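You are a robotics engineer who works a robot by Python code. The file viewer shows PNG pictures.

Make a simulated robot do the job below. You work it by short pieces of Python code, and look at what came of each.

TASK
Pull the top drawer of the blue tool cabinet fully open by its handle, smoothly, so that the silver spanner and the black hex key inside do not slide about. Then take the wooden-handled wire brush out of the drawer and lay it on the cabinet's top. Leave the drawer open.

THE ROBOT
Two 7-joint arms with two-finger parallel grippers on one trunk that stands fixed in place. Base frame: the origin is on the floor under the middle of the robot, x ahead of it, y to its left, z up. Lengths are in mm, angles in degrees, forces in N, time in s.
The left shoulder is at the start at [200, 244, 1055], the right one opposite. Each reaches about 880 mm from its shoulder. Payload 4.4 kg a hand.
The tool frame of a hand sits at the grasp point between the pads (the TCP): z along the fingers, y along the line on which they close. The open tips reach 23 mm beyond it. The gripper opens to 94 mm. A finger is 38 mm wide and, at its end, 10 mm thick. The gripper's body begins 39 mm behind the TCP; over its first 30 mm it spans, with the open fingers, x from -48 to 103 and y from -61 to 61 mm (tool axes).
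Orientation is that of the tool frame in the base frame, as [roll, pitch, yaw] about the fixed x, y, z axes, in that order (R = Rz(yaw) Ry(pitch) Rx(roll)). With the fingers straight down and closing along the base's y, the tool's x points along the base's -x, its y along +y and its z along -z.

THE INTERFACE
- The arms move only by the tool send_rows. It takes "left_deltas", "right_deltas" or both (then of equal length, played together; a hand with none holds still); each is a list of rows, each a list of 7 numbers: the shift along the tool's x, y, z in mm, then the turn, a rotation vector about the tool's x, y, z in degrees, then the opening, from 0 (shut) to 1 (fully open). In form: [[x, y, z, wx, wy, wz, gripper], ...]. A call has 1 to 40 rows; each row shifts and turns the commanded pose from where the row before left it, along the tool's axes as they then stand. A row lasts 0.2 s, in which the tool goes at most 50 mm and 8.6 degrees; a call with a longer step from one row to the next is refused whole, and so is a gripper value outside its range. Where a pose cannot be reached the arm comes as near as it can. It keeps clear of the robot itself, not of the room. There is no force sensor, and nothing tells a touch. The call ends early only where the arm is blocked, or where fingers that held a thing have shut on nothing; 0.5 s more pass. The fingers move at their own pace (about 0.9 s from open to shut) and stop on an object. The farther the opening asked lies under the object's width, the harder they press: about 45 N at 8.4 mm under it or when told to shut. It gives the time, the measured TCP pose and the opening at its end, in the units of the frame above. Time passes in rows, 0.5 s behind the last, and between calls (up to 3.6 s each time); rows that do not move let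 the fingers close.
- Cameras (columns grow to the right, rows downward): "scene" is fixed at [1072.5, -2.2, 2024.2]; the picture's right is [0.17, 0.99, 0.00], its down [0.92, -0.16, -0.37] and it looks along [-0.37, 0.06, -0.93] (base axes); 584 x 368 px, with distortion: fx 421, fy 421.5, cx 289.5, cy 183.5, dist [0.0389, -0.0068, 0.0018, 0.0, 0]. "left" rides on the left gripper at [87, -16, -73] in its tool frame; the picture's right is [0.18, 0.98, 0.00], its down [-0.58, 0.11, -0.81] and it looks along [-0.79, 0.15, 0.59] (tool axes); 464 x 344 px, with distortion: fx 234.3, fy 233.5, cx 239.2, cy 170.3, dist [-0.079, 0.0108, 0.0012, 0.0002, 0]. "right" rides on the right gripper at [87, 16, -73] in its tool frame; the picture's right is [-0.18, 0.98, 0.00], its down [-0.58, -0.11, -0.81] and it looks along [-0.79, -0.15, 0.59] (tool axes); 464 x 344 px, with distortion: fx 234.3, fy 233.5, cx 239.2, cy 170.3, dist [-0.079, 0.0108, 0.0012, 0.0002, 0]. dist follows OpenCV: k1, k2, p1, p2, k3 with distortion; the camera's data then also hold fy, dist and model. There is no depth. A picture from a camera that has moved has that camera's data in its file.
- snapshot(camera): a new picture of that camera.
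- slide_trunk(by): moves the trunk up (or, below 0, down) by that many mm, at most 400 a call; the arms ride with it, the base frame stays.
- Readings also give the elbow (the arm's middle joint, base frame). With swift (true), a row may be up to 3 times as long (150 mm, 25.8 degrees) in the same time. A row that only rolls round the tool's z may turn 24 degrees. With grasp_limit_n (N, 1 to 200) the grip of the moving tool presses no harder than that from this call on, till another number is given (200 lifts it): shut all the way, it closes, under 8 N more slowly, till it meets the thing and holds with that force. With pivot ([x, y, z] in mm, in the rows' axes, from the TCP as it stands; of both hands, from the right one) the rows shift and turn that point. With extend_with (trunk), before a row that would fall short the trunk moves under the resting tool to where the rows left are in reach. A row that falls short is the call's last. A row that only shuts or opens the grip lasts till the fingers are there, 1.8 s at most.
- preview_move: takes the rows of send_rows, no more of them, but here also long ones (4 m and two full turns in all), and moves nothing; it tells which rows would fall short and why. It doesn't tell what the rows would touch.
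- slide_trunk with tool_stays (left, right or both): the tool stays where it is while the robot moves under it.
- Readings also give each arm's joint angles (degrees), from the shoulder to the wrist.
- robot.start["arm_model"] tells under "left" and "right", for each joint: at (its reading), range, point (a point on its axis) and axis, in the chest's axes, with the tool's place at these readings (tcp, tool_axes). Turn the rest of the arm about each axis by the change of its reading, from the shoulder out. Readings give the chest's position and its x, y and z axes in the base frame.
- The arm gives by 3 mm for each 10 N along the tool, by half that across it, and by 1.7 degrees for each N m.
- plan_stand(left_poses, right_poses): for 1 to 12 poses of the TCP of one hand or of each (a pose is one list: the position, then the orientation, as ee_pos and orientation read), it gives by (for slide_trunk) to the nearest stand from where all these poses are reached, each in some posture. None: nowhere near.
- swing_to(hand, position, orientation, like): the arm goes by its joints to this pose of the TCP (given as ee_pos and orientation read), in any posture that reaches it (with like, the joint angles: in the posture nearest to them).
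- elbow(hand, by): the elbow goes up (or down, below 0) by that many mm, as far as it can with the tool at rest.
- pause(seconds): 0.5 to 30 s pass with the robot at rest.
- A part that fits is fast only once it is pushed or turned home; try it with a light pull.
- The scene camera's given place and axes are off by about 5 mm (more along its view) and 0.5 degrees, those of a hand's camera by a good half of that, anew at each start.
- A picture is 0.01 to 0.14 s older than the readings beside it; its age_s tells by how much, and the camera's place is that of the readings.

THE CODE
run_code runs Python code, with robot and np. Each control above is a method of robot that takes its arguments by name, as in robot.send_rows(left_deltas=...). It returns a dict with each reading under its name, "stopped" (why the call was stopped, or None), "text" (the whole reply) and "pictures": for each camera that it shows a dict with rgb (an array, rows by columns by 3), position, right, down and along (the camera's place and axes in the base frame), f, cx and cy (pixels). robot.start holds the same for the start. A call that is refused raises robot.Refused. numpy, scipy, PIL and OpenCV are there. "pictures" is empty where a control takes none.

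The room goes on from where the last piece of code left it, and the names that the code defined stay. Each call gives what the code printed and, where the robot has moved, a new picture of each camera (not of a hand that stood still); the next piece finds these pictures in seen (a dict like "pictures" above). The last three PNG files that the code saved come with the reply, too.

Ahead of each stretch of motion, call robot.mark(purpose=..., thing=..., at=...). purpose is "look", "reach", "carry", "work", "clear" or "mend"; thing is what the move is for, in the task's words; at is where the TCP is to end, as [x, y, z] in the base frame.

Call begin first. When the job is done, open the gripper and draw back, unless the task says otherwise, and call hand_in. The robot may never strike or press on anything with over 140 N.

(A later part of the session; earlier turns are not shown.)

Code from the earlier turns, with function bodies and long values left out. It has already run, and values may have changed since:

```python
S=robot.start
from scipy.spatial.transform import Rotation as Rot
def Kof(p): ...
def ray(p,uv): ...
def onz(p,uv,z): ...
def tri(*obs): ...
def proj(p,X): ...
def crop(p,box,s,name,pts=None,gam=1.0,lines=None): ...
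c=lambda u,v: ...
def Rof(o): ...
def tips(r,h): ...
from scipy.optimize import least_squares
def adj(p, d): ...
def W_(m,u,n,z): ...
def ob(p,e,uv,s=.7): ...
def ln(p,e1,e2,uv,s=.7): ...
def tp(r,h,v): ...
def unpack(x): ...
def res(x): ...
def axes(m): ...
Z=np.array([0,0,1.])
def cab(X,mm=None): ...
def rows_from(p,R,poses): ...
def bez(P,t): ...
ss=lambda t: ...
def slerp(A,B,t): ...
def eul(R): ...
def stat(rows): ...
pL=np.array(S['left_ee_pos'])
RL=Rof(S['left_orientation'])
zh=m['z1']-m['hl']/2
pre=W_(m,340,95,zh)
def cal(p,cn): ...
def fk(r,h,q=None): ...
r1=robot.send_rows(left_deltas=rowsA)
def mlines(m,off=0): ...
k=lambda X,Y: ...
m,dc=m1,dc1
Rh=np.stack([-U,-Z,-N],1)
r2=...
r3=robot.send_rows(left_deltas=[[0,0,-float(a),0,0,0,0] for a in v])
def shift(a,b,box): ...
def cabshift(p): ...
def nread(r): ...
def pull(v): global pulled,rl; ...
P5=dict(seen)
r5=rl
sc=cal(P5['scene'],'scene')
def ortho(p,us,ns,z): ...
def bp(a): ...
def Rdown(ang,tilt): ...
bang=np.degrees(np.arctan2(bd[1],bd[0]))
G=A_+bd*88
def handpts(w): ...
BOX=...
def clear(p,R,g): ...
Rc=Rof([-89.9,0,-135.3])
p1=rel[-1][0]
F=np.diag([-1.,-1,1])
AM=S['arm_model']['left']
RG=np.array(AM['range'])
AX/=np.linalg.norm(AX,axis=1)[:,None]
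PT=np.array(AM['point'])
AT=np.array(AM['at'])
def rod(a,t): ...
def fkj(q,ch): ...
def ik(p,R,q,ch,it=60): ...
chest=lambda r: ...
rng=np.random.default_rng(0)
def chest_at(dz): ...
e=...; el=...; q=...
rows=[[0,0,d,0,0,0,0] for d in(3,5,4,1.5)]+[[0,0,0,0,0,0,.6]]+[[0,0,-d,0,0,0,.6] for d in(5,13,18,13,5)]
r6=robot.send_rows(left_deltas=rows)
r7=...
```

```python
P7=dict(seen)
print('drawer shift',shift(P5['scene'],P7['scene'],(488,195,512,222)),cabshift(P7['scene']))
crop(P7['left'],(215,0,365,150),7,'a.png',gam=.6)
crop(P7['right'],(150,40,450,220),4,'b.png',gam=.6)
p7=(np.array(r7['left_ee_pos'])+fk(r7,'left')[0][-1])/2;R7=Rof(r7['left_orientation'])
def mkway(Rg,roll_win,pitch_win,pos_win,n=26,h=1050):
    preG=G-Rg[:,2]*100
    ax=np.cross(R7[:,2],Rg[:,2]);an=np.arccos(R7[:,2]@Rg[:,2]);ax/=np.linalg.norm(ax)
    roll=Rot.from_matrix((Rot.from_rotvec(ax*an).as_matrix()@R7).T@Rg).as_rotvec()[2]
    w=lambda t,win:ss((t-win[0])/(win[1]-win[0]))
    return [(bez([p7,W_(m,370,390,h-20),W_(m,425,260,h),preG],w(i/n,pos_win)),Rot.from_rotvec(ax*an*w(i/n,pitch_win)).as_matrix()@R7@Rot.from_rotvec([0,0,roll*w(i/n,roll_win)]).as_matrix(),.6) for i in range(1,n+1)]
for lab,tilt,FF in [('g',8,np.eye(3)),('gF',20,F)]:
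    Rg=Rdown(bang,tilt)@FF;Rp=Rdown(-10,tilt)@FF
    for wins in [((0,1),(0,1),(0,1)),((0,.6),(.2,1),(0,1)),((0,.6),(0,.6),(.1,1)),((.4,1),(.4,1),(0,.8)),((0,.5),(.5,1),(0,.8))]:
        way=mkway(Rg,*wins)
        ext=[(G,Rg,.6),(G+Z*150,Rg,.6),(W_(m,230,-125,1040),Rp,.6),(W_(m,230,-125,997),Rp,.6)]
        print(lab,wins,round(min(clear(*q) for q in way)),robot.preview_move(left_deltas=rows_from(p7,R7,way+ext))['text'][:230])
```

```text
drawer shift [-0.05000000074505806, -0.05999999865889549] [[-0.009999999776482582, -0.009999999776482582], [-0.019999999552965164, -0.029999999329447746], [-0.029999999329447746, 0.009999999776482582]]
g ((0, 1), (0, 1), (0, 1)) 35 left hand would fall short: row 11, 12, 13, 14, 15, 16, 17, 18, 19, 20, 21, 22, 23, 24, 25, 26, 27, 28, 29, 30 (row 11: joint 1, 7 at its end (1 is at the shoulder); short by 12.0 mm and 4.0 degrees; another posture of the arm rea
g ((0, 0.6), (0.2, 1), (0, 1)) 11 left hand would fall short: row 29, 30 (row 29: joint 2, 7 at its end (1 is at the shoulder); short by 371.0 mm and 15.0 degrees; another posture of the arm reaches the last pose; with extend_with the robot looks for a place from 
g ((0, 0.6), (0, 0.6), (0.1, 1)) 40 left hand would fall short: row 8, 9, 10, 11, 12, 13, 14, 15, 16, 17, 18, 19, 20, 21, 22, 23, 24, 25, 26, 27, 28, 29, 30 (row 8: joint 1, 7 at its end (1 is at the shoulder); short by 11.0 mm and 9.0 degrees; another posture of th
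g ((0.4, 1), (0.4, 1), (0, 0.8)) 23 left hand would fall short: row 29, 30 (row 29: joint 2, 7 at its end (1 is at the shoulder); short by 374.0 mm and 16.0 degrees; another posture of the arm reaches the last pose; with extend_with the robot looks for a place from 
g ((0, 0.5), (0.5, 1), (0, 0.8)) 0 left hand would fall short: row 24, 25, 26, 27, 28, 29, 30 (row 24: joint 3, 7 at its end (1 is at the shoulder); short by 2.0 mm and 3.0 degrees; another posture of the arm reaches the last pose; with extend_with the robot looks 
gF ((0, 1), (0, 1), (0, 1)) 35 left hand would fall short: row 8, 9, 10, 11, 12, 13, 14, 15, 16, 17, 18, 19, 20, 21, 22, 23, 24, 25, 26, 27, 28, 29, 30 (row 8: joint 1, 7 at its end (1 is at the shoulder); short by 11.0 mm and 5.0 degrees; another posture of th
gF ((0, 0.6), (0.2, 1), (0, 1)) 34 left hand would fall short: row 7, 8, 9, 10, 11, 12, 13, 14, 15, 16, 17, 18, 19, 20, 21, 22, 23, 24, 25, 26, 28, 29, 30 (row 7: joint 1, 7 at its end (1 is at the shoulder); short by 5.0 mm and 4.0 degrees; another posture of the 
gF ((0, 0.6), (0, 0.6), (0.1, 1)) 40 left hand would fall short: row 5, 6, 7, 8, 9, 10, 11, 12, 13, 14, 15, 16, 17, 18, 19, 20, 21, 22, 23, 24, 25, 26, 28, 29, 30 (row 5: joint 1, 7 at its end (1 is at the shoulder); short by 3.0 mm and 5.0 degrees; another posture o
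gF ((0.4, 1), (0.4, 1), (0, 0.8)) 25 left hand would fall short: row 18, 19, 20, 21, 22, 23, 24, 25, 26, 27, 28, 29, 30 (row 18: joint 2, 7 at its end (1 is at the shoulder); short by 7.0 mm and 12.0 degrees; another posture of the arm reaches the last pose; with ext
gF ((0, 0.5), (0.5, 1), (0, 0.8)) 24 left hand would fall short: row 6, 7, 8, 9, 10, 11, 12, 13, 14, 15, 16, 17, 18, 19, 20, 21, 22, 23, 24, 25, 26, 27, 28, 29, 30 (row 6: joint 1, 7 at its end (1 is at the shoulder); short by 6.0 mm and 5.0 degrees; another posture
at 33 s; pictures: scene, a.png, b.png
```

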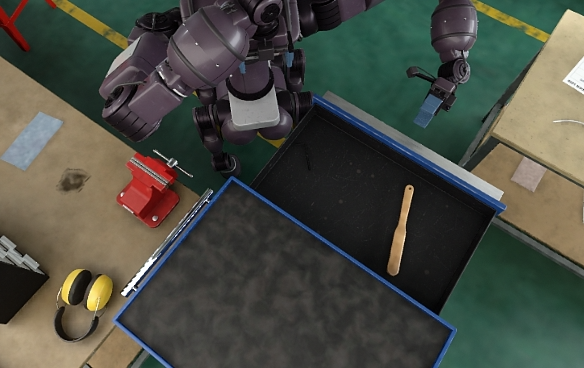

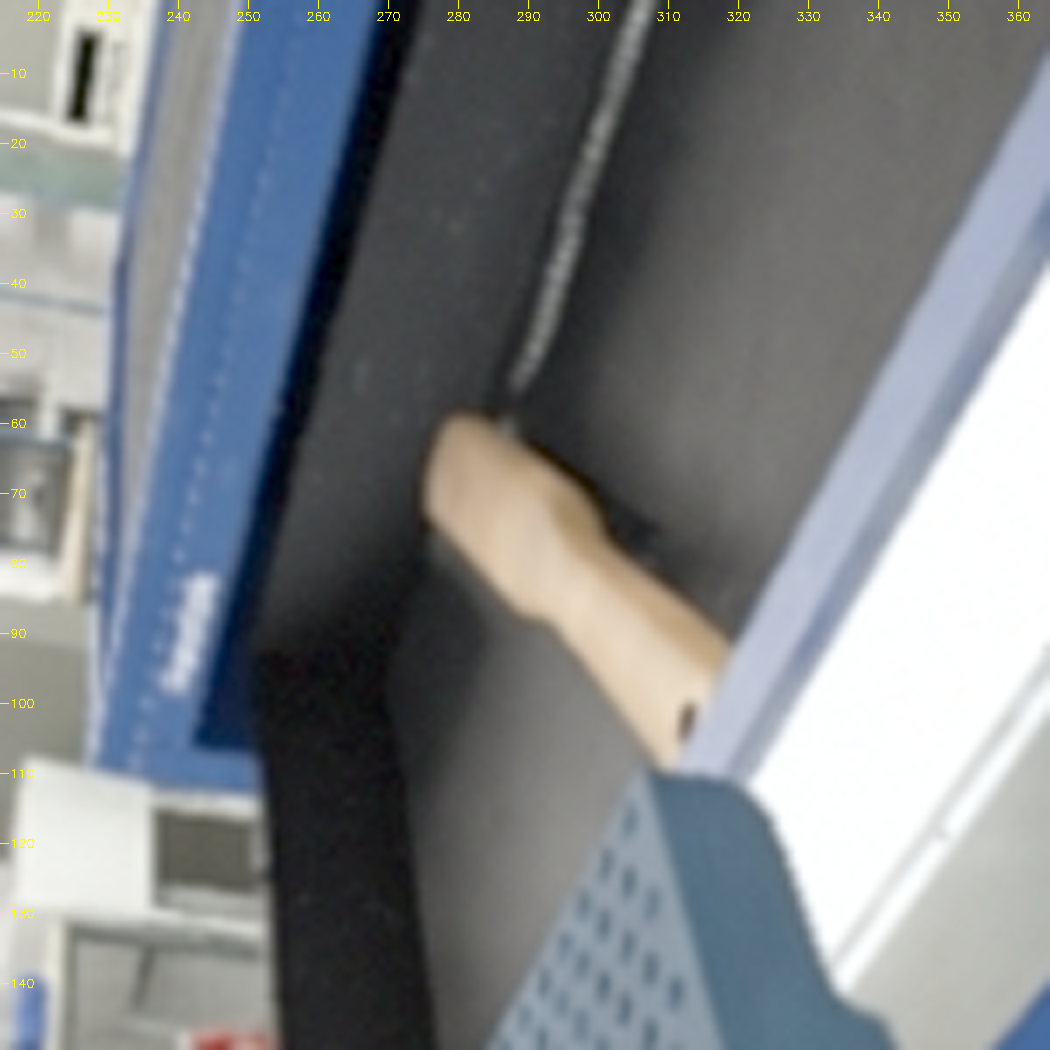

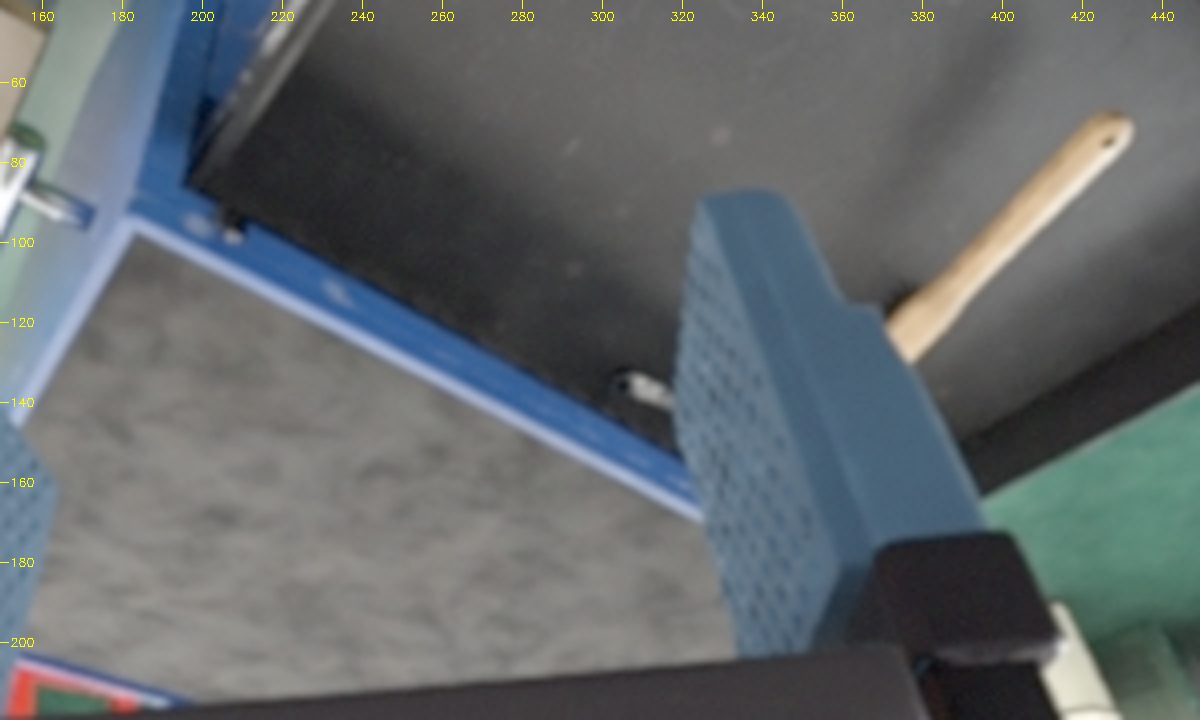

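```python
ch7=chest(r7)
X,e=tri((sc,(409.5,188.1)),(cal(P7['left'],'left'),(312.8,102.3)),(cal(P7['right'],'right'),(426.7,74.8)));print('hole',X,cab(X),e)
def lower(q,p,R,dz,ch):
    q,e,el=ik(p,R,q,ch);z0=el[2]
    for _ in range(400):
        a,B,J,P=fkj(q,ch);nv=np.linalg.svd(J)[2][-1]
        if fkj(q+nv,ch)[3][3][2]>P[3][2]:nv=-nv
        q,e,el=ik(p,R,q+nv,ch)
        if el[2]<z0-dz:break
    return q,el
def armclear(q,ch):
    P=fkj(q,ch)[3];X=np.array([cab(x) for x in np.vstack([np.linspace(P[1],P[3],12),np.linspace(P[3],P[5],12)])])
    return min(np.linalg.norm(np.maximum(np.maximum(np.array(a)-X,X-np.array(b)),0),axis=1).min() for a,b in BOX)
for dz in (70,110,150):
    qs,el=lower(r7['left_joint angles'],p7,R7,dz,ch7);print(dz,qs,el)
    for lab,tilt,FF in [('g',8,np.eye(3)),('gF',20,F)]:
        Rg=Rdown(bang,tilt)@FF;Rp=Rdown(-10,tilt)@FF
        for wins in [((0,1),(0,1),(0,1)),((.25,1),(.25,1),(0,.9))]:
            q=qs.copy();way=mkway(Rg,*wins);em=0;cm=1e9
            way+=[(G,Rg,0)]+[(bez([G,G+Z*250,W_(m,230,-125,1100),W_(m,230,-125,997)],t),slerp(Rg,Rp,t),0) for t in np.linspace(0,1,13)]
            for i,(p,R,g) in enumerate(way):
                q,e,el=ik(p,R,q,ch7);em=max(em,e);cm=min(cm,armclear(q,ch7))
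                if i in(8,14,26,39):print('    ',i,q.round(),el.round())
            print('  ',lab,wins,round(em,3),round(cm))
```

```text
hole [694.8 402.3 894.9] [417.4 283.5 894.9] [0.9, 1.1, 1.3]
70 [-31.5  70.8  49.5 119.7   3.8  38.6 165. ] [  62.2  600.4 1063.8]
     8 [-52.  88.  71. 118. -15.  28. 172.] [ 147.  610. 1167.]
     14 [-66. 104.  91. 106. -40.  42. 172.] [ 272.  592. 1196.]
     26 [-34. 147.  38.  81. -50.  48. 172.] [ 463.  449. 1227.]
     39 [-31. 147.  54.  95. -28.  23. 172.] [ 477.  448. 1194.]
   g ((0, 1), (0, 1), (0, 1)) 1.158 170
     8 [-24.  84.  46. 116.   6.  29. 166.] [ 149.  619. 1089.]
     14 [-66. 104.  87. 108. -20.  26. 172.] [ 280.  591. 1193.]
     26 [-34. 147.  38.  81. -50.  48. 172.] [ 463.  449. 1227.]
     39 [-31. 147.  54.  95. -28.  23. 172.] [ 477.  448. 1194.]
   g ((0.25, 1), (0.25, 1), (0, 0.9)) 1.158 158
     8 [-66.  90.  75. 120.  31.  23. 172.] [ 153.  604. 1195.]
     14 [-56. 106.  85. 109. 119. -36. 128.] [ 260.  598. 1185.]
     26 [-28. 146.  29.  88. 135. -31. 169.] [ 448.  456. 1244.]
     39 [-29. 147.  52.  99. 149. -12. 172.] [ 476.  447. 1197.]
   gF ((0, 1), (0, 1), (0, 1)) 1.079 148
     8 [-25.  85.  47. 116.   9.  29. 170.] [ 149.  619. 1093.]
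     14 [-66. 106.  83. 114.  51.   2. 172.] [ 263.  598. 1183.]
     26 [-28. 146.  29.  88. 135. -31. 169.] [ 448.  456. 1244.]
     39 [-29. 147.  52.  99. 149. -12. 172.] [ 476.  447. 1197.]
   gF ((0.25, 1), (0.25, 1), (0, 0.9)) 1.079 132
110 [-24.1  66.4  48.3 120.   -8.5  38.9 176.5] [  57.3  594.2 1023. ]
     8 [-52.  88.  71. 118. -15.  28. 172.] [ 147.  610. 1168.]
     14 [-66. 104.  91. 106. -40.  42. 172.] [ 272.  592. 1196.]
     26 [-34. 147.  38.  81. -50.  48. 172.] [ 463.  449. 1227.]
     39 [-31. 147.  54.  95. -28.  23. 172.] [ 477.  448. 1194.]
   g ((0, 1), (0, 1), (0, 1)) 1.158 170
     8 [-20.  82.  44. 116.  -2.  29. 172.] [ 147.  619. 1071.]
     14 [-66. 104.  87. 108. -20.  26. 172.] [ 280.  591. 1193.]
     26 [-34. 147.  38.  81. -50.  48. 172.] [ 463.  449. 1227.]
     39 [-31. 147.  54.  95. -28.  23. 172.] [ 477.  448. 1194.]
   g ((0.25, 1), (0.25, 1), (0, 0.9)) 1.158 158
     8 [-66.  90.  75. 120.  31.  23. 172.] [ 153.  604. 1195.]
     14 [-56. 106.  85. 109. 119. -36. 128.] [ 260.  598. 1185.]
     26 [-28. 146.  29.  88. 135. -31. 169.] [ 448.  456. 1244.]
     39 [-29. 147.  52.  99. 149. -12. 172.] [ 476.  447. 1197.]
   gF ((0, 1), (0, 1), (0, 1)) 1.079 148
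     8 [-24.  84.  46. 116.   7.  29. 172.] [ 149.  619. 1089.]
     14 [-66. 106.  83. 114.  51.   2. 172.] [ 263.  598. 1183.]
     26 [-28. 146.  29.  88. 135. -31. 169.] [ 448.  456. 1244.]
     39 [-29. 147.  52.  99. 149. -12. 172.] [ 476.  447. 1197.]
   gF ((0.25, 1), (0.25, 1), (0, 0.9)) 1.079 132
150 [-27.   68.2  48.7 119.9  -3.6  38.6 172. ] [  58.6  597.  1039.3]
     8 [-52.  88.  71. 118. -15.  28. 172.] [ 147.  610. 1168.]
     14 [-66. 104.  91. 106. -40.  42. 172.] [ 272.  592. 1196.]
     26 [-34. 147.  38.  81. -50.  48. 172.] [ 463.  449. 1227.]
     39 [-31. 147.  54.  95. -28.  23. 172.] [ 477.  448. 1194.]
   g ((0, 1), (0, 1), (0, 1)) 1.158 170
     8 [-20.  82.  44. 116.  -2.  29. 172.] [ 147.  619. 1071.]
     14 [-66. 104.  87. 108. -20.  26. 172.] [ 280.  591. 1193.]
     26 [-34. 147.  38.  81. -50.  48. 172.] [ 463.  449. 1227.]
     39 [-31. 147.  54.  95. -28.  23. 172.] [ 477.  448. 1194.]
   g ((0.25, 1), (0.25, 1), (0, 0.9)) 1.158 158
     8 [-66.  90.  75. 120.  31.  23. 172.] [ 153.  604. 1195.]
     14 [-56. 106.  85. 109. 119. -36. 128.] [ 260.  598. 1185.]
     26 [-28. 146.  29.  88. 135. -31. 169.] [ 448.  456. 1244.]
     39 [-29. 147.  52.  99. 149. -12. 172.] [ 476.  447. 1197.]
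   gF ((0, 1), (0, 1), (0, 1)) 1.079 148
     8 [-24.  84.  46. 116.   7.  29. 172.] [ 149.  619. 1089.]
     14 [-66. 106.  83. 114.  51.   2. 172.] [ 263.  598. 1183.]
     26 [-28. 146.  29.  88. 135. -31. 169.] [ 448.  456. 1244.]
     39 [-29. 147.  52.  99. 149. -12. 172.] [ 476.  447. 1197.]
   gF ((0.25, 1), (0.25, 1), (0, 0.9)) 1.079 132
at 33 s; pictures: none, as the robot has not moved
```

```python
A_=onz(sc,(409,189),890);B_=onz(sc,(392.8,268),890);bd=(B_-A_)/np.linalg.norm(B_-A_);bang=np.degrees(np.arctan2(bd[1],bd[0]))
G=A_+bd*88;G[2]=893
def Rypr(yaw,pit,roll): # pit: degrees below level; roll 0 = camera under/behind
    return Rdown(yaw,90-pit)@Rot.from_rotvec([0,0,roll],degrees=True).as_matrix()
print(eul(Rypr(-45,0,-90)),eul(R7))
TILT=10
Rg=Rdown(bang,TILT);preG=G-Rg[:,2]*100
def way2(y1,p1_,y2,p2_,rw,n=24,h=1060):
    out=[]
    for i in range(1,n+1):
        t=i/n;s=.5*ss(t)+.5*t
        y,p=bez([(-45.1,0),(y1,p1_),(y2,p2_),(bang,90-TILT)],s)
        out.append((bez([p7,W_(m,370,390,h-40),W_(m,425,260,h),preG],ss(t)),Rypr(y,p,-90*(1-ss((t-rw[0])/(rw[1]-rw[0])))),.6))
    return out
Rp=Rdown(-10,TILT)
for par in [(-20,0,-15,10),(-10,0,-10,20),(0,0,0,30),(-30,0,-20,0),(-10,-10,-20,10),(10,10,10,30),(-10,10,0,30),(-35,-10,-25,0)]:
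    way=way2(*par,(.2,1));q=np.array(r7['left_joint angles']);em=0
    for p,R,g in way:q,e,el=ik(p,R,q,ch7);em=max(em,e)
    rw=rows_from(p7,R7,way)
    t1=robot.preview_move(left_deltas=rw+[[0,0,0,0,0,60,.6]]*2)['text'][:150]
    ext=[(G,Rg,.6),(G+Z*150,Rg,.6),(W_(m,200,-115,1040),Rp,.6),(W_(m,200,-115,997),Rp,.6)]
    t2=robot.preview_move(left_deltas=rows_from(p7,R7,way+ext))['text'][:150]
    print(par,q.round(),round(em,3),round(min(clear(*a) for a in way)));stat(rw);print('   ',t1);print('   ',t2)
```

```text
[ -90.    0. -135.] [ -90.    -0.1 -135.1]
(-20, 0, -15, 10) [-58. 132.  92.  85. 102. -76.   3.] 0.001 2
24 rows; max 19.0 mm 9.1 deg
    every row is in reach
    left hand would fall short: row 27, 28 (row 27: joint 2 at its end (1 is at the shoulder); short by 280.0 mm and 11.0 degrees; another posture of the 
(-10, 0, -10, 20) [-47. 133.  77.  85. 108. -71.   2.] 0.001 7
24 rows; max 19.0 mm 9.2 deg
    every row is in reach
    left hand would fall short: row 27, 28 (row 27: joint 2 at its end (1 is at the shoulder); short by 278.0 mm and 11.0 degrees; another posture of the 
(0, 0, 0, 30) [-37. 134.  63.  85. 114. -67.  -0.] 0.0 12
24 rows; max 19.0 mm 9.5 deg
    every row is in reach
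    left hand would fall short: row 27, 28 (row 27: joint 2 at its end (1 is at the shoulder); short by 277.0 mm and 11.0 degrees; another posture of the 
(-30, 0, -20, 0) [-58. 132.  92.  85. 102. -75.   3.] 0.001 0
24 rows; max 19.0 mm 9.0 deg
    every row is in reach
    left hand would fall short: row 27, 28 (row 27: joint 2 at its end (1 is at the shoulder); short by 276.0 mm and 11.0 degrees; another posture of the 
(-10, -10, -20, 10) [-44. 133.  72.  85. 110. -70.   1.] 0.001 1
24 rows; max 19.0 mm 9.5 deg
    every row is in reach
    left hand would fall short: row 27, 28 (row 27: joint 2 at its end (1 is at the shoulder); short by 277.0 mm and 11.0 degrees; another posture of the 
(10, 10, 10, 30) [-34. 135.  59.  85. 116. -66.  -1.] 0.0 18
24 rows; max 19.0 mm 9.9 deg
    every row is in reach
    left hand would fall short: row 27, 28 (row 27: joint 2 at its end (1 is at the shoulder); short by 276.0 mm and 11.0 degrees; another posture of the 
(-10, 10, 0, 30) [-57. 132.  91.  85. 103. -75.   3.] 0.0 17
24 rows; max 19.0 mm 9.0 deg
    every row is in reach
    left hand would fall short: row 27, 28 (row 27: joint 2 at its end (1 is at the shoulder); short by 278.0 mm and 11.0 degrees; another posture of the 
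(-35, -10, -25, 0) [-13. 147.  23.  86. -40.  52. 167.] 0.088 0
24 rows; max 19.0 mm 9.2 deg
    left hand would fall short: row 15, 16, 17, 18, 19, 20, 21, 22, 23, 24, 25 (row 15: joint 1 at its end (1 is at the shoulder); short by 4.0 mm and 2.0
    left hand would fall short: row 15, 16, 17, 18, 19, 20, 21, 22, 23, 24, 25, 26, 27, 28 (row 15: joint 1 at its end (1 is at the shoulder); short by 4.
at 33 s; pictures: scene
```

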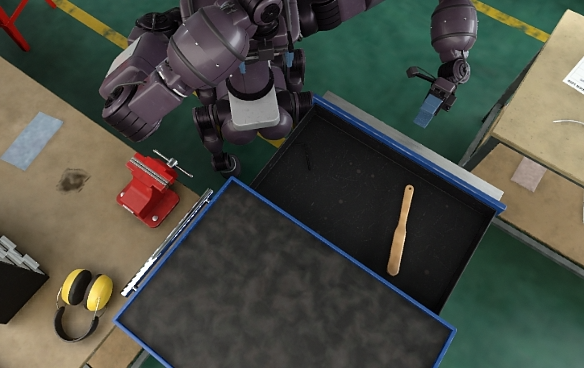

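```python
import time
def way3(y1,p1_,y2,p2_,rw,h1,h2,pw,n=27):
    out=[]
    for i in range(1,n+1):
        t=i/n;s=.6*ss(t)+.4*t
        y,p=bez([(-45.1,0),(y1,p1_),(y2,p2_),(bang,90-TILT)],s)
        out.append((bez([p7,W_(m,370,390,h1),W_(m,430,240,h2),preG],ss(t**pw)),Rypr(y,p,-90*(1-ss((t-rw[0])/(rw[1]-rw[0])))),.6))
    return out
t0=time.time();cands=[]
while len(cands)<30 and time.time()-t0<60:
    par=(rng.uniform(-25,25),rng.uniform(-10,20),rng.uniform(-25,25),rng.uniform(10,70),(rng.uniform(0,.3),rng.uniform(.8,1)),rng.uniform(1020,1100),rng.uniform(1040,1120),rng.uniform(.7,1.2))
    way=way3(*par);cl=min(clear(*a) for a in way);rw=rows_from(p7,R7,way);ang=np.linalg.norm(np.array(rw)[:,3:6],axis=1)
    if cl<35 or ang.max()>8.5:continue
    q=np.array(r7['left_joint angles']);j1=0;dq=0
    for p,R,g in way:
        q0=q;q,e,el=ik(p,R,q,ch7);j1=min(j1,q[0]);dq=max(dq,np.abs(q-q0).max())
    t2=robot.preview_move(left_deltas=rows_from(p7,R7,way+ext))['text']
    cands.append((par,way));print(len(cands)-1,np.hstack(par),'cl',round(cl),'turn',round(ang.sum()),'j1',round(j1),'dq',round(dq),t2[:70])
```

```text
0 [ -24.5   19.7   24.5   24.7    0.1    1.  1084.4 1075.1    1.1] cl 39 turn 143 j1 -66 dq 14 left hand would fall short: row 30, 31 (row 30: joint 2 at its end (1 
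1 [ -22.5   14.2  -17.    67.2    0.2    0.9 1040.  1074.5    0.8] cl 39 turn 130 j1 -66 dq 97 left hand would fall short: row 10, 11, 12, 13, 14, 15, 16, 17, 18, 19
2 [  23.3   14.8    3.2   65.1    0.     0.9 1091.5 1092.     1. ] cl 38 turn 158 j1 -66 dq 10 left hand would fall short: row 30, 31 (row 30: joint 2 at its end (1 
3 [ -22.1    0.9    3.2   44.5    0.     0.9 1095.9 1097.7    1. ] cl 40 turn 136 j1 -66 dq 30 left hand would fall short: row 30, 31 (row 30: joint 2 at its end (1 
4 [  11.7   20.   -11.8   57.6    0.     0.9 1093.9 1087.8    0.9] cl 40 turn 143 j1 -66 dq 15 left hand would fall short: row 30, 31 (row 30: joint 2 at its end (1 
5 [ -13.9   11.7  -23.3   11.4    0.1    0.9 1085.6 1116.5    0.7] cl 36 turn 139 j1 -66 dq 26 left hand would fall short: row 30, 31 (row 30: joint 2 at its end (1 
6 [  -8.7   15.5   17.1   60.1    0.1    0.9 1054.9 1069.6    0.7] cl 40 turn 149 j1 -66 dq 12 left hand would fall short: row 30, 31 (row 30: joint 2 at its end (1 
7 [ -19.4    8.1    0.2   60.7    0.2    1.  1072.8 1105.6    1. ] cl 40 turn 139 j1 -66 dq 65 left hand would fall short: row 10, 11, 12, 13, 14, 15, 16, 17, 18, 19
8 [  10.7   17.8   -7.2   69.     0.1    0.8 1078.3 1060.6    1.2] cl 39 turn 145 j1 -66 dq 21 left hand would fall short: row 30, 31 (row 30: joint 2 at its end (1 
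9 [  12.    10.9   13.8   62.4    0.1    0.9 1084.9 1059.4    0.9] cl 38 turn 157 j1 -60 dq 10 left hand would fall short: row 30, 31 (row 30: joint 2 at its end (1 
10 [  -9.    -7.1   18.    55.1    0.     0.9 1085.4 1116.7    0.8] cl 36 turn 150 j1 -55 dq 10 left hand would fall short: row 30, 31 (row 30: joint 2 at its end (1 
11 [ -11.     0.1   24.9   67.5    0.     0.9 1096.3 1055.7    1. ] cl 36 turn 151 j1 -66 dq 14 left hand would fall short: row 30, 31 (row 30: joint 2 at its end (1 
12 [   3.    10.3    0.1   61.1    0.2    1.  1089.2 1058.2    0.8] cl 41 turn 152 j1 -66 dq 11 left hand would fall short: row 30, 31 (row 30: joint 2 at its end (1 
13 [   3.8   12.   -11.3   65.4    0.1    0.9 1085.3 1050.     1.2] cl 40 turn 144 j1 -66 dq 19 left hand would fall short: row 30, 31 (row 30: joint 2 at its end (1 
14 [  15.6   17.4   20.5   49.9    0.1    0.8 1098.3 1104.4    0.8] cl 41 turn 163 j1 -57 dq 11 left hand would fall short: row 30, 31 (row 30: joint 2 at its end (1 
15 [   7.8    5.1  -24.1   28.6    0.1    0.9 1089.4 1107.5    0.8] cl 41 turn 146 j1 -54 dq 15 left hand would fall short: row 30, 31 (row 30: joint 2 at its end (1 
16 [  -9.2   18.1  -14.4   47.4    0.2    0.9 1086.2 1045.9    1.2] cl 40 turn 139 j1 -66 dq 73 left hand would fall short: row 10, 11, 12, 13, 14, 15, 16, 17, 18, 19
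17 [  -8.1   -0.4   -3.9   47.     0.2    1.  1083.5 1065.6    0.8] cl 39 turn 145 j1 -60 dq 13 left hand would fall short: row 30, 31 (row 30: joint 2 at its end (1 
18 [ -19.4    7.6  -24.1   52.     0.2    0.9 1097.8 1105.3    0.7] cl 43 turn 131 j1 -66 dq 97 left hand would fall short: row 10, 11, 12, 13, 14, 15, 16, 17, 18, 19
19 [ -22.3    8.6   11.6   50.5    0.     0.9 1086.6 1090.6    1.1] cl 40 turn 137 j1 -66 dq 22 left hand would fall short: row 30, 31 (row 30: joint 2 at its end (1 
20 [   5.7   14.6  -12.4   65.4    0.2    1.  1071.7 1061.9    1.2] cl 39 turn 148 j1 -66 dq 16 left hand would fall short: row 30, 31 (row 30: joint 2 at its end (1 
21 [ -21.4    7.2   22.7   62.     0.2    1.  1054.5 1116.6    1. ] cl 40 turn 150 j1 -66 dq 18 left hand would fall short: row 30, 31 (row 30: joint 2 at its end (1 
22 [  12.7   15.5   12.9   29.7    0.2    0.9 1098.4 1074.2    1.1] cl 40 turn 163 j1 -55 dq 12 left hand would fall short: row 30, 31 (row 30: joint 2 at its end (1 
23 [ -20.5   18.4   19.3   51.4    0.1    0.9 1086.9 1050.7    1. ] cl 40 turn 143 j1 -66 dq 60 left hand would fall short: row 10, 11, 12, 13, 14, 15, 16, 17, 18, 19
24 [   2.6    9.   -12.    64.9    0.2    0.9 1067.9 1056.5    0.8] cl 40 turn 145 j1 -66 dq 14 left hand would fall short: row 30, 31 (row 30: joint 2 at its end (1 
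25 [ -17.5    4.6    8.    37.2    0.2    0.9 1058.7 1116.5    0.8] cl 40 turn 144 j1 -64 dq 12 left hand would fall short: row 30, 31 (row 30: joint 2 at its end (1 
26 [  -6.5    2.5  -16.4   61.8    0.1    0.9 1066.8 1094.9    0.9] cl 35 turn 137 j1 -66 dq 34 left hand would fall short: row 30, 31 (row 30: joint 2 at its end (1 
27 [ -21.4   14.5   24.    50.8    0.1    0.9 1099.8 1077.7    0.7] cl 42 turn 144 j1 -66 dq 16 left hand would fall short: row 30, 31 (row 30: joint 2 at its end (1 
28 [   4.6   15.7    9.6   57.6    0.1    1.  1069.6 1054.     1.1] cl 40 turn 154 j1 -66 dq 12 left hand would fall short: row 30, 31 (row 30: joint 2 at its end (1 
29 [ -23.2   15.8   -5.2   54.     0.1    1.  1044.5 1095.1    1.2] cl 38 turn 130 j1 -66 dq 100 left hand would fall short: row 11, 12, 13, 14, 15, 16, 17, 18, 19, 20
at 33 s; pictures: scene
```

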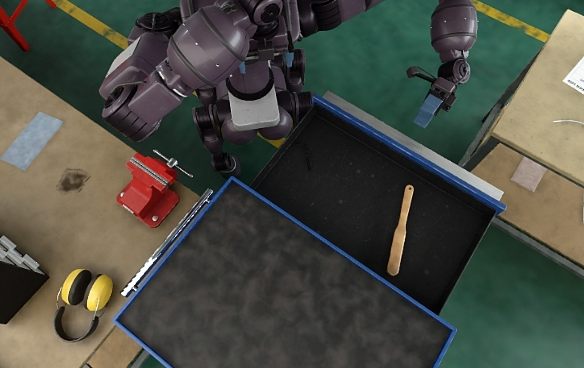

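```python
way=cands[17][1]
robot.mark(purpose='reach',thing='wooden-handled wire brush',at=G.tolist())
r8=robot.send_rows(left_deltas=rows_from(p7,R7,way));print(r8['text']);print(preG,eul(Rg))
```

```text
clock: 38.7
left_ee_pos: [755.3, 370.5, 994.0]
left_orientation: [179.9, 9.8, 153.8]
left_gripper_width: 56.8
left_joint angles: [-47.0, 133.1, 76.8, 84.6, 108.1, -71.3, 1.5]
left_elbow: [415.8, 512.7, 1198.5]
right_ee_pos: [457.0, 37.5, 1268.3]
right_orientation: [-180.0, 0.0, 179.9]
right_gripper_width: 93.9
right_joint angles: [142.9, 38.3, -46.3, 105.2, -54.9, 115.1, -66.9]
right_elbow: [555.9, -251.4, 1266.1]
left joints allow a turn about the tool's z of: [170.0, -170.0]
trunk travel left (down, up): [-97.0, 292.0]
chest position: [168.4, -0.4, 1088.5]
chest axes: [[0.8464, 0.0001, -0.5325], [0.0, 1.0, 0.0002], [0.5325, -0.0001, 0.8464]]
[757.9 370.9 991.5] [180.   10.  153.8]
at 39 s; pictures: scene, right, left
```

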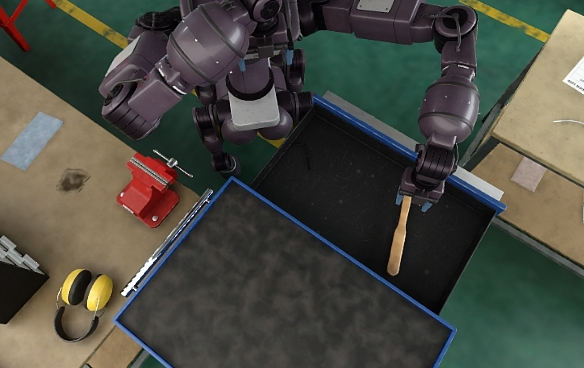

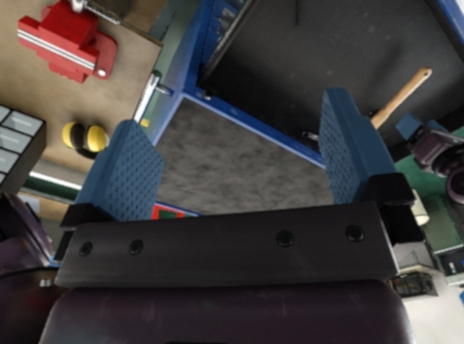

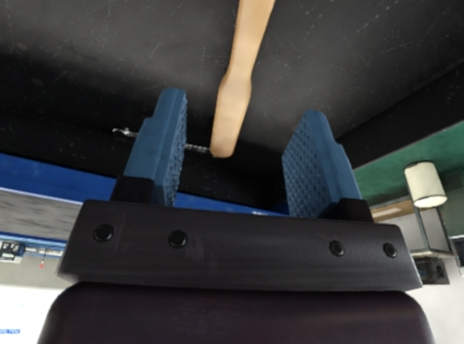

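```python
P8=dict(seen);lc=cal(P8['left'],'left');ch8=chest(r8)
a=P8['left']['rgb'].astype(float);side=np.cross(Z,bd)
for v_ in (5,20,35,50,65,80,95,110,125,140):
    row=a[v_,200:290,0];th=(row.max()+np.median(row[:8]))/2;idx=np.where((row>th))[0]+200
    L=onz(lc,(idx[0]-.5,v_),888);R_=onz(lc,(idx[-1]+.5,v_),888);M=(L+R_)/2
    print(v_,'along',round((M-G)@bd,1),'side',round((M-G)@side,1),'w',round((R_-L)@side,1))
pcam=P8['left']['position']-Rof(r8['left_orientation'])@np.array([87,-16,-73]);print('tcp',pcam,r8['left_ee_pos'],fk(r8,'left')[0][-1])
crop(lc,(90,0,370,230),4,'a.png',gam=.6,pts=proj(lc,[G,A_+bd*40,B_]))
for dz in (40,60,80,100,120):
    qs,el=lower(r8['left_joint angles'],preG,Rg,dz,ch8);print(dz,qs.round(),el.round())
    q=qs.copy();em=0;cm=1e9
    way=[(preG+(G-preG)*t,Rg,0) for t in np.linspace(0,1,6)]+[(bez([G,G+Z*250,W_(m,200,-115,1100),W_(m,200,-115,997)],t),slerp(Rg,Rp,t),0) for t in np.linspace(0,1,20)]
    for i,(p,R,g) in enumerate(way):
        q,e,el=ik(p,R,q,ch8);em=max(em,e);cm=min(cm,armclear(q,ch8))
        if i in(5,15,25):print('    ',i,q.round(),el.round())
    print('  ',round(em,3),round(cm))
```

```text
5 along -37.7 side 1.4 w 21.2
20 along -27.6 side 1.5 w 20.4
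35 along -16.4 side 1.6 w 19.5
50 along -3.9 side 1.3 w 19.2
65 along 10.1 side 1.3 w 18.1
80 along 26.1 side 0.9 w 22.8
95 along 44.4 side 0.9 w 29.1
110 along 65.5 side 1.3 w 29.5
125 along 90.6 side 1.3 w 29.0
140 along 120.6 side 1.3 w 30.8
tcp [756.1 370.6 994.3] [755.3, 370.5, 994.0] [755.2 369.4 994.1]
40 [-66. 133. 102.  84.  99. -78.   3.] [ 415.  524. 1156.]
     5 [-66. 138.  88.  80. 100. -64.   2.] [ 438.  505. 1140.]
     15 [-33. 147.  73.  79. 113. -73.  27.] [ 471.  444. 1206.]
     25 [-36. 147.  73.  83. 101. -60.  67.] [ 474.  447. 1192.]
   1.464 147
60 [-70. 134. 107.  84.  97. -80.   3.] [ 416.  525. 1147.]
     5 [-66. 138.  88.  80. 100. -64.   2.] [ 438.  505. 1140.]
     15 [-33. 147.  73.  79. 113. -73.  27.] [ 471.  444. 1206.]
     25 [-36. 147.  73.  83. 101. -60.  67.] [ 474.  447. 1192.]
   1.464 147
80 [-70. 134. 107.  84.  97. -80.   3.] [ 416.  525. 1147.]
     5 [-66. 138.  88.  80. 100. -64.   2.] [ 438.  505. 1140.]
     15 [-33. 147.  73.  79. 113. -73.  27.] [ 471.  444. 1206.]
     25 [-36. 147.  73.  83. 101. -60.  67.] [ 474.  447. 1192.]
   1.464 147
100 [-70. 134. 107.  84.  97. -80.   3.] [ 416.  525. 1147.]
     5 [-66. 138.  88.  80. 100. -64.   2.] [ 438.  505. 1140.]
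     15 [-33. 147.  73.  79. 113. -73.  27.] [ 471.  444. 1206.]
     25 [-36. 147.  73.  83. 101. -60.  67.] [ 474.  447. 1192.]
   1.464 147
120 [-70. 134. 107.  84.  97. -80.   3.] [ 416.  525. 1147.]
     5 [-66. 138.  88.  80. 100. -64.   2.] [ 438.  505. 1140.]
     15 [-33. 147.  73.  79. 113. -73.  27.] [ 471.  444. 1206.]
     25 [-36. 147.  73.  83. 101. -60.  67.] [ 474.  447. 1192.]
   1.464 147
at 39 s; pictures: a.png
```

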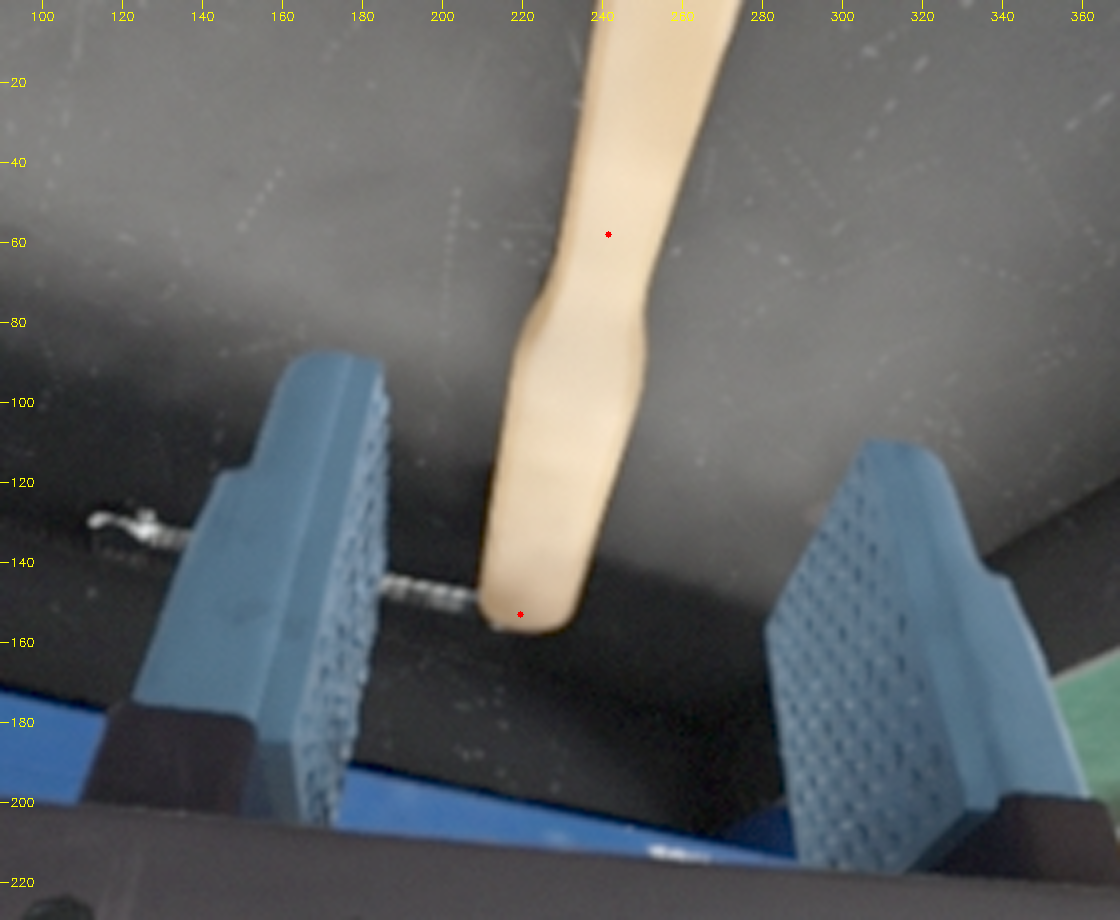

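```python
q8=np.array(r8['left_joint angles'])
def ikfix(p,R,j1,q0,ch):
    def f(x):
        a,B,J,P=fkj(np.r_[j1,x],ch);return np.r_[(a-p)/200,Rot.from_matrix(R@B.T).as_rotvec()]
    s=least_squares(f,q0[1:]);q=np.r_[j1,s.x];return q,np.linalg.norm(s.fun),fkj(q,ch)[3][3]
q=q8.copy()
for j1 in range(-45,171,15):
    q,e,el=ikfix(preG,Rg,j1,q,ch8);print('A',q.round(),round(e,3),el.round())
q=np.array([150,80,-95,90,95,-85,7.])
for j1 in range(165,-40,-15):
    q,e,el=ikfix(preG,Rg,j1,q,ch8)
    T=[fkj(q8+(q-q8)*t,ch8) for t in np.linspace(0,1,21)];D=np.array([t[0] for t in T])-preG
    print('B',q.round(),round(e,3),el.round(),'dev',np.linalg.norm(D,axis=1).max().round(),'mid',D[10].round(),'dz',D[:,2].min().round(),'clear',round(min(clear(t[0],t[1],.6) for t in T)))
```

```text
A [-45. 134.  73.  84. 110. -70.   1.] 0.0 [ 414.  511. 1201.]
A [-30. 137.  52.  84. 119. -63.  -3.] 0.0 [ 415.  493. 1237.]
A [-15. 146.  25.  85. 139. -53. -13.] 0.0 [ 421.  444. 1290.]
A [  0. 158.  -0.  96. 162. -38. -27.] 0.197 [ 397.  384. 1355.]
A [ 15. 141.  -0. 107. 134. -37.  -8.] 0.468 [ 326.  480. 1335.]
A [ 30. 113.  -0. 112. 105. -51.   4.] 0.589 [ 287.  585. 1203.]
A [ 45.  86.  -0. 110.  85. -75.   7.] 0.513 [ 319.  598. 1042.]
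A [  60.   67.   -0.  104.   71. -100.    4.] 0.296 [395. 542. 953.]
A [  75.   61.   -7.   92.   66. -114.    2.] 0.0 [461. 497. 967.]
A [ 90.  82. -43.  93.  89. -91.   7.] 0.0 [ 432.  545. 1088.]
A [105.  86. -66.  94.  96. -82.   7.] 0.0 [ 426.  545. 1137.]
A [120.  88. -86.  94. 101. -75.   6.] 0.0 [ 423.  539. 1174.]
A [ 135.   87. -106.   94.  106.  -69.    4.] 0.0 [ 423.  529. 1207.]
A [ 150.   84. -127.   93.  114.  -62.    1.] 0.0 [ 424.  511. 1246.]
A [ 165.   74. -154.   93.  130.  -51.   -7.] 0.0 [ 432.  466. 1304.]
B [ 165.   74. -154.   93.  130.  -51.   -7.] 0.0 [ 432.  466. 1304.] dev 221.0 mid [-69. 171. -66.] dz -114.0 clear 0
B [ 150.   84. -127.   93.  114.  -62.    1.] 0.0 [ 424.  511. 1246.] dev 225.0 mid [-76. 201.  -3.] dz -60.0 clear 0
B [ 135.   87. -106.   94.  106.  -69.    4.] 0.0 [ 423.  529. 1207.] dev 226.0 mid [-79. 205.  27.] dz -36.0 clear 0
B [120.  88. -86.  94. 101. -75.   6.] 0.0 [ 423.  539. 1174.] dev 225.0 mid [-80. 204.  44.] dz -22.0 clear 7
B [105.  86. -66.  94.  96. -82.   7.] 0.0 [ 426.  545. 1137.] dev 226.0 mid [-83. 203.  55.] dz -14.0 clear 14
B [ 90.  82. -43.  93.  89. -91.   7.] 0.0 [ 432.  545. 1088.] dev 235.0 mid [-90. 209.  62.] dz -11.0 clear 19
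B [  75.   61.   -7.   92.   66. -114.    2.] 0.0 [461. 497. 967.] dev 293.0 mid [-127.  256.   66.] dz -24.0 clear 4
B [  60.   67.   -0.  104.   71. -100.    4.] 0.296 [395. 542. 953.] dev 253.0 mid [-115.  216.   65.] dz -27.0 clear 2
B [ 45.  86.  -0. 110.  85. -75.   7.] 0.513 [ 319.  598. 1042.] dev 180.0 mid [-81. 145.  62.] dz -17.0 clear 20
B [ 30. 113.  -0. 112. 105. -51.   4.] 0.589 [ 287.  585. 1203.] dev 102.0 mid [-47.  54.  47.] dz 3.0 clear 50
B [ 15. 141.  -0. 107. 134. -37.  -8.] 0.468 [ 326.  480. 1335.] dev 83.0 mid [-29. -35.  11.] dz 3.0 clear 80
B [  0. 158.  -0.  96. 162. -38. -27.] 0.197 [ 397.  384. 1355.] dev 84.0 mid [-24. -73. -34.] dz -34.0 clear 63
B [-15. 146.  25.  85. 139. -53. -13.] 0.0 [ 421.  444. 1290.] dev 33.0 mid [ -4. -28. -17.] dz -17.0 clear 69
B [-30. 137.  52.  84. 119. -63.  -3.] 0.0 [ 415.  493. 1237.] dev 6.0 mid [-1. -6. -2.] dz -2.0 clear 77
at 39 s; pictures: none, as the robot has not moved
```

```python
BR=np.array([Rg.T@(bd*a_+side*s_+Z*z_) for a_,zs in[(-102,(-15,2)),(0,(-15,2)),(40,(-40,2)),(110,(-40,2)),(175,(-40,2))] for s_ in(-16,16) for z_ in zs])
def bclear(p,R):
    X=np.array([cab(x) for x in BR@R.T+p])
    return min(np.linalg.norm(np.maximum(np.maximum(np.array(a)-X,X-np.array(b)),0),axis=1).min() for a,b in BOX)
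def swingsim(qa,qb,ch):
    T=[fkj(qa+(qb-qa)*t,ch) for t in np.linspace(0,1,21)];X=np.array([t[0] for t in T]);a,b=X[0],X[-1];d=b-a
    s=np.clip((X-a)@d/(d@d),0,1);dev=np.linalg.norm(X-a-s[:,None]*d,axis=1).max()
    dev2=np.linalg.norm(X-np.linspace(a,b,21),axis=1).max()
    return dict(dev=round(dev),dev2=round(dev2),dip=round(min(a[2],b[2])-X[:,2].min()),top=round(X[:,2].max()),tilt=round(max(np.degrees(np.arccos(-t[1][2,2])) for t in T)),bcl=round(min(bclear(t[0],t[1]) for t in T)),L=round(np.linalg.norm(np.diff(X,axis=0),axis=1).sum()))
for ps in [G-Rg[:,2]*190,G+Z*190-bd*70]:
    q=q8.copy()
    for p in list(np.linspace(preG,G,5))+list(np.linspace(G,ps,9)):q,e,el=ik(p,Rg,q,ch8)
    qa=q;print('start',ps,cab(ps),qa.round())
    for pe in [W_(m,200,-100,1080),W_(m,260,-60,1080),W_(m,300,40,1080),W_(m,330,150,1080)]:
        for j1 in (105,120,135,150):
            qb,e,el=ikfix(pe,Rp,j1,np.array([j1,50,-80,70,95,-85,40.]),ch8)
            if e<1e-3 and (qb>RG[:,0]).all() and (qb<RG[:,1]).all():print('  ',pe.round(),qb.round(),el.round(),swingsim(qa,qb,ch8))
```

```text
start [ 743.9  377.8 1080.1] [ 434.8  231.4 1080.1] [-40. 131.  80.  83. 110. -82.   0.]
   [ 812.  -23. 1080.] [ 120.   32.  -50.   67.   72. -106.   47.] [ 593.  242. 1110.] {'dev': 310, 'dev2': 479, 'dip': 179, 'top': 1140, 'tilt': 26, 'bcl': 0, 'L': 1220}
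   [ 812.  -23. 1080.] [135.  38. -82.  67.  98. -88.  48.] [ 578.  259. 1201.] {'dev': 271, 'dev2': 430, 'dip': 167, 'top': 1130, 'tilt': 33, 'bcl': 0, 'L': 1121}
   [ 812.  -23. 1080.] [ 150.   37. -111.   67.  121.  -73.   43.] [ 549.  235. 1277.] {'dev': 252, 'dev2': 398, 'dip': 183, 'top': 1119, 'tilt': 41, 'bcl': 0, 'L': 1093}
   [ 826.   48. 1080.] [ 120.   41.  -55.   70.   79. -103.   43.] [ 586.  302. 1124.] {'dev': 288, 'dev2': 432, 'dip': 149, 'top': 1138, 'tilt': 24, 'bcl': 0, 'L': 1081}
   [ 826.   48. 1080.] [135.  47. -85.  71. 100. -86.  43.] [ 569.  311. 1208.] {'dev': 257, 'dev2': 393, 'dip': 147, 'top': 1130, 'tilt': 30, 'bcl': 0, 'L': 1008}
   [ 826.   48. 1080.] [ 150.   44. -113.   70.  121.  -72.   38.] [ 543.  284. 1281.] {'dev': 242, 'dev2': 367, 'dip': 168, 'top': 1119, 'tilt': 38, 'bcl': 0, 'L': 998}
   [ 784.  147. 1080.] [120.  60. -63.  88.  90. -97.  45.] [ 544.  412. 1150.] {'dev': 226, 'dev2': 325, 'dip': 87, 'top': 1135, 'tilt': 19, 'bcl': 0, 'L': 787}
   [ 784.  147. 1080.] [135.  63. -87.  88. 101. -85.  44.] [ 526.  411. 1219.] {'dev': 209, 'dev2': 303, 'dip': 90, 'top': 1129, 'tilt': 23, 'bcl': 0, 'L': 755}
   [ 784.  147. 1080.] [ 150.   62. -110.   88.  113.  -73.   40.] [ 507.  390. 1281.] {'dev': 201, 'dev2': 288, 'dip': 109, 'top': 1123, 'tilt': 29, 'bcl': 0, 'L': 759}
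   [ 727.  246. 1080.] [ 105.   73.  -45.  101.   89. -104.   43.] [ 488.  496. 1114.] {'dev': 196, 'dev2': 246, 'dip': 40, 'top': 1137, 'tilt': 15, 'bcl': 59, 'L': 572}
   [ 727.  246. 1080.] [120.  79. -67. 102.  97. -92.  42.] [ 470.  502. 1173.] {'dev': 181, 'dev2': 230, 'dip': 39, 'top': 1135, 'tilt': 15, 'bcl': 58, 'L': 540}
   [ 727.  246. 1080.] [135.  80. -88. 102. 102. -84.  41.] [ 456.  498. 1219.] {'dev': 175, 'dev2': 223, 'dip': 45, 'top': 1132, 'tilt': 17, 'bcl': 53, 'L': 536}
   [ 727.  246. 1080.] [ 150.   79. -108.  102.  108.  -76.   38.] [ 444.  485. 1263.] {'dev': 172, 'dev2': 219, 'dip': 59, 'top': 1128, 'tilt': 20, 'bcl': 39, 'L': 547}
start [ 710.7  394.1 1083. ] [ 422.9  266.4 1083. ] [-39. 125.  80.  89. 109. -83.   2.]
   [ 812.  -23. 1080.] [ 120.   32.  -50.   67.   72. -106.   47.] [ 593.  242. 1110.] {'dev': 270, 'dev2': 446, 'dip': 180, 'top': 1124, 'tilt': 27, 'bcl': 0, 'L': 1144}
   [ 812.  -23. 1080.] [135.  38. -82.  67.  98. -88.  48.] [ 578.  259. 1201.] {'dev': 230, 'dev2': 394, 'dip': 168, 'top': 1113, 'tilt': 34, 'bcl': 0, 'L': 1043}
   [ 812.  -23. 1080.] [ 150.   37. -111.   67.  121.  -73.   43.] [ 549.  235. 1277.] {'dev': 211, 'dev2': 359, 'dip': 185, 'top': 1105, 'tilt': 43, 'bcl': 0, 'L': 1016}
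   [ 826.   48. 1080.] [ 120.   41.  -55.   70.   79. -103.   43.] [ 586.  302. 1124.] {'dev': 247, 'dev2': 399, 'dip': 152, 'top': 1123, 'tilt': 25, 'bcl': 0, 'L': 1007}
   [ 826.   48. 1080.] [135.  47. -85.  71. 100. -86.  43.] [ 569.  311. 1208.] {'dev': 215, 'dev2': 356, 'dip': 150, 'top': 1112, 'tilt': 31, 'bcl': 0, 'L': 933}
   [ 826.   48. 1080.] [ 150.   44. -113.   70.  121.  -72.   38.] [ 543.  284. 1281.] {'dev': 201, 'dev2': 328, 'dip': 172, 'top': 1104, 'tilt': 39, 'bcl': 0, 'L': 924}
   [ 784.  147. 1080.] [120.  60. -63.  88.  90. -97.  45.] [ 544.  412. 1150.] {'dev': 184, 'dev2': 292, 'dip': 90, 'top': 1117, 'tilt': 20, 'bcl': 0, 'L': 718}
   [ 784.  147. 1080.] [135.  63. -87.  88. 101. -85.  44.] [ 526.  411. 1219.] {'dev': 166, 'dev2': 267, 'dip': 95, 'top': 1112, 'tilt': 24, 'bcl': 0, 'L': 683}
   [ 784.  147. 1080.] [ 150.   62. -110.   88.  113.  -73.   40.] [ 507.  390. 1281.] {'dev': 158, 'dev2': 251, 'dip': 113, 'top': 1105, 'tilt': 29, 'bcl': 0, 'L': 687}
   [ 727.  246. 1080.] [ 105.   73.  -45.  101.   89. -104.   43.] [ 488.  496. 1114.] {'dev': 155, 'dev2': 218, 'dip': 45, 'top': 1120, 'tilt': 14, 'bcl': 58, 'L': 509}
   [ 727.  246. 1080.] [120.  79. -67. 102.  97. -92.  42.] [ 470.  502. 1173.] {'dev': 137, 'dev2': 198, 'dip': 43, 'top': 1116, 'tilt': 15, 'bcl': 57, 'L': 471}
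   [ 727.  246. 1080.] [135.  80. -88. 102. 102. -84.  41.] [ 456.  498. 1219.] {'dev': 129, 'dev2': 188, 'dip': 51, 'top': 1112, 'tilt': 17, 'bcl': 48, 'L': 462}
   [ 727.  246. 1080.] [ 150.   79. -108.  102.  108.  -76.   38.] [ 444.  485. 1263.] {'dev': 126, 'dev2': 181, 'dip': 64, 'top': 1108, 'tilt': 20, 'bcl': 33, 'L': 472}
at 39 s; pictures: none, as the robot has not moved
```

```python
G2=G+side*1.3
p8=np.array([755.9,370.5,994.1]);R8=Rof([179.95,9.9,153.8])
n=8
poses=[(bez([p8,G2-Rg[:,2]*50,G2],ss(i/n)),slerp(R8,Rg,i/n),.6-.12*ss(i/n)) for i in range(1,n+1)]
print(clear(G2,Rg,.6))
rw=rows_from(p8,R8,poses)
t=robot.preview_move(left_deltas=rw)['text'];print(t)
if t.startswith('every'):
    robot.mark(purpose='reach',thing='wooden-handled wire brush',at=G2.tolist())
    r9=robot.send_rows(left_deltas=rw+[[0,0,0,0,0,0,0]]);print(r9['text']);print(G2)
```

```text
28.284519301654168
every row is in reach
clock: 41.6
left_ee_pos: [772.6, 365.3, 891.2]
left_orientation: [179.8, 10.0, 153.8]
left_gripper_width: 19.5
left_joint angles: [-53.1, 139.4, 68.9, 80.6, 109.5, -57.7, -0.1]
left_elbow: [442.6, 492.2, 1172.5]
right_ee_pos: [456.7, 37.7, 1268.6]
right_orientation: [-180.0, 0.1, 179.9]
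right_gripper_width: 93.9
right_joint angles: [142.8, 38.3, -46.3, 105.2, -54.9, 115.1, -66.9]
right_elbow: [555.9, -251.4, 1266.1]
left joints allow a turn about the tool's z of: [170.0, -180.0]
trunk travel left (down, up): [-97.0, 292.0]
chest position: [168.0, -0.2, 1088.9]
chest axes: [[0.8471, 0.0, -0.5314], [0.0, 1.0, 0.0], [0.5314, 0.0, 0.8471]]
[774.1 364.4 893. ]
at 42 s; pictures: scene, left
```

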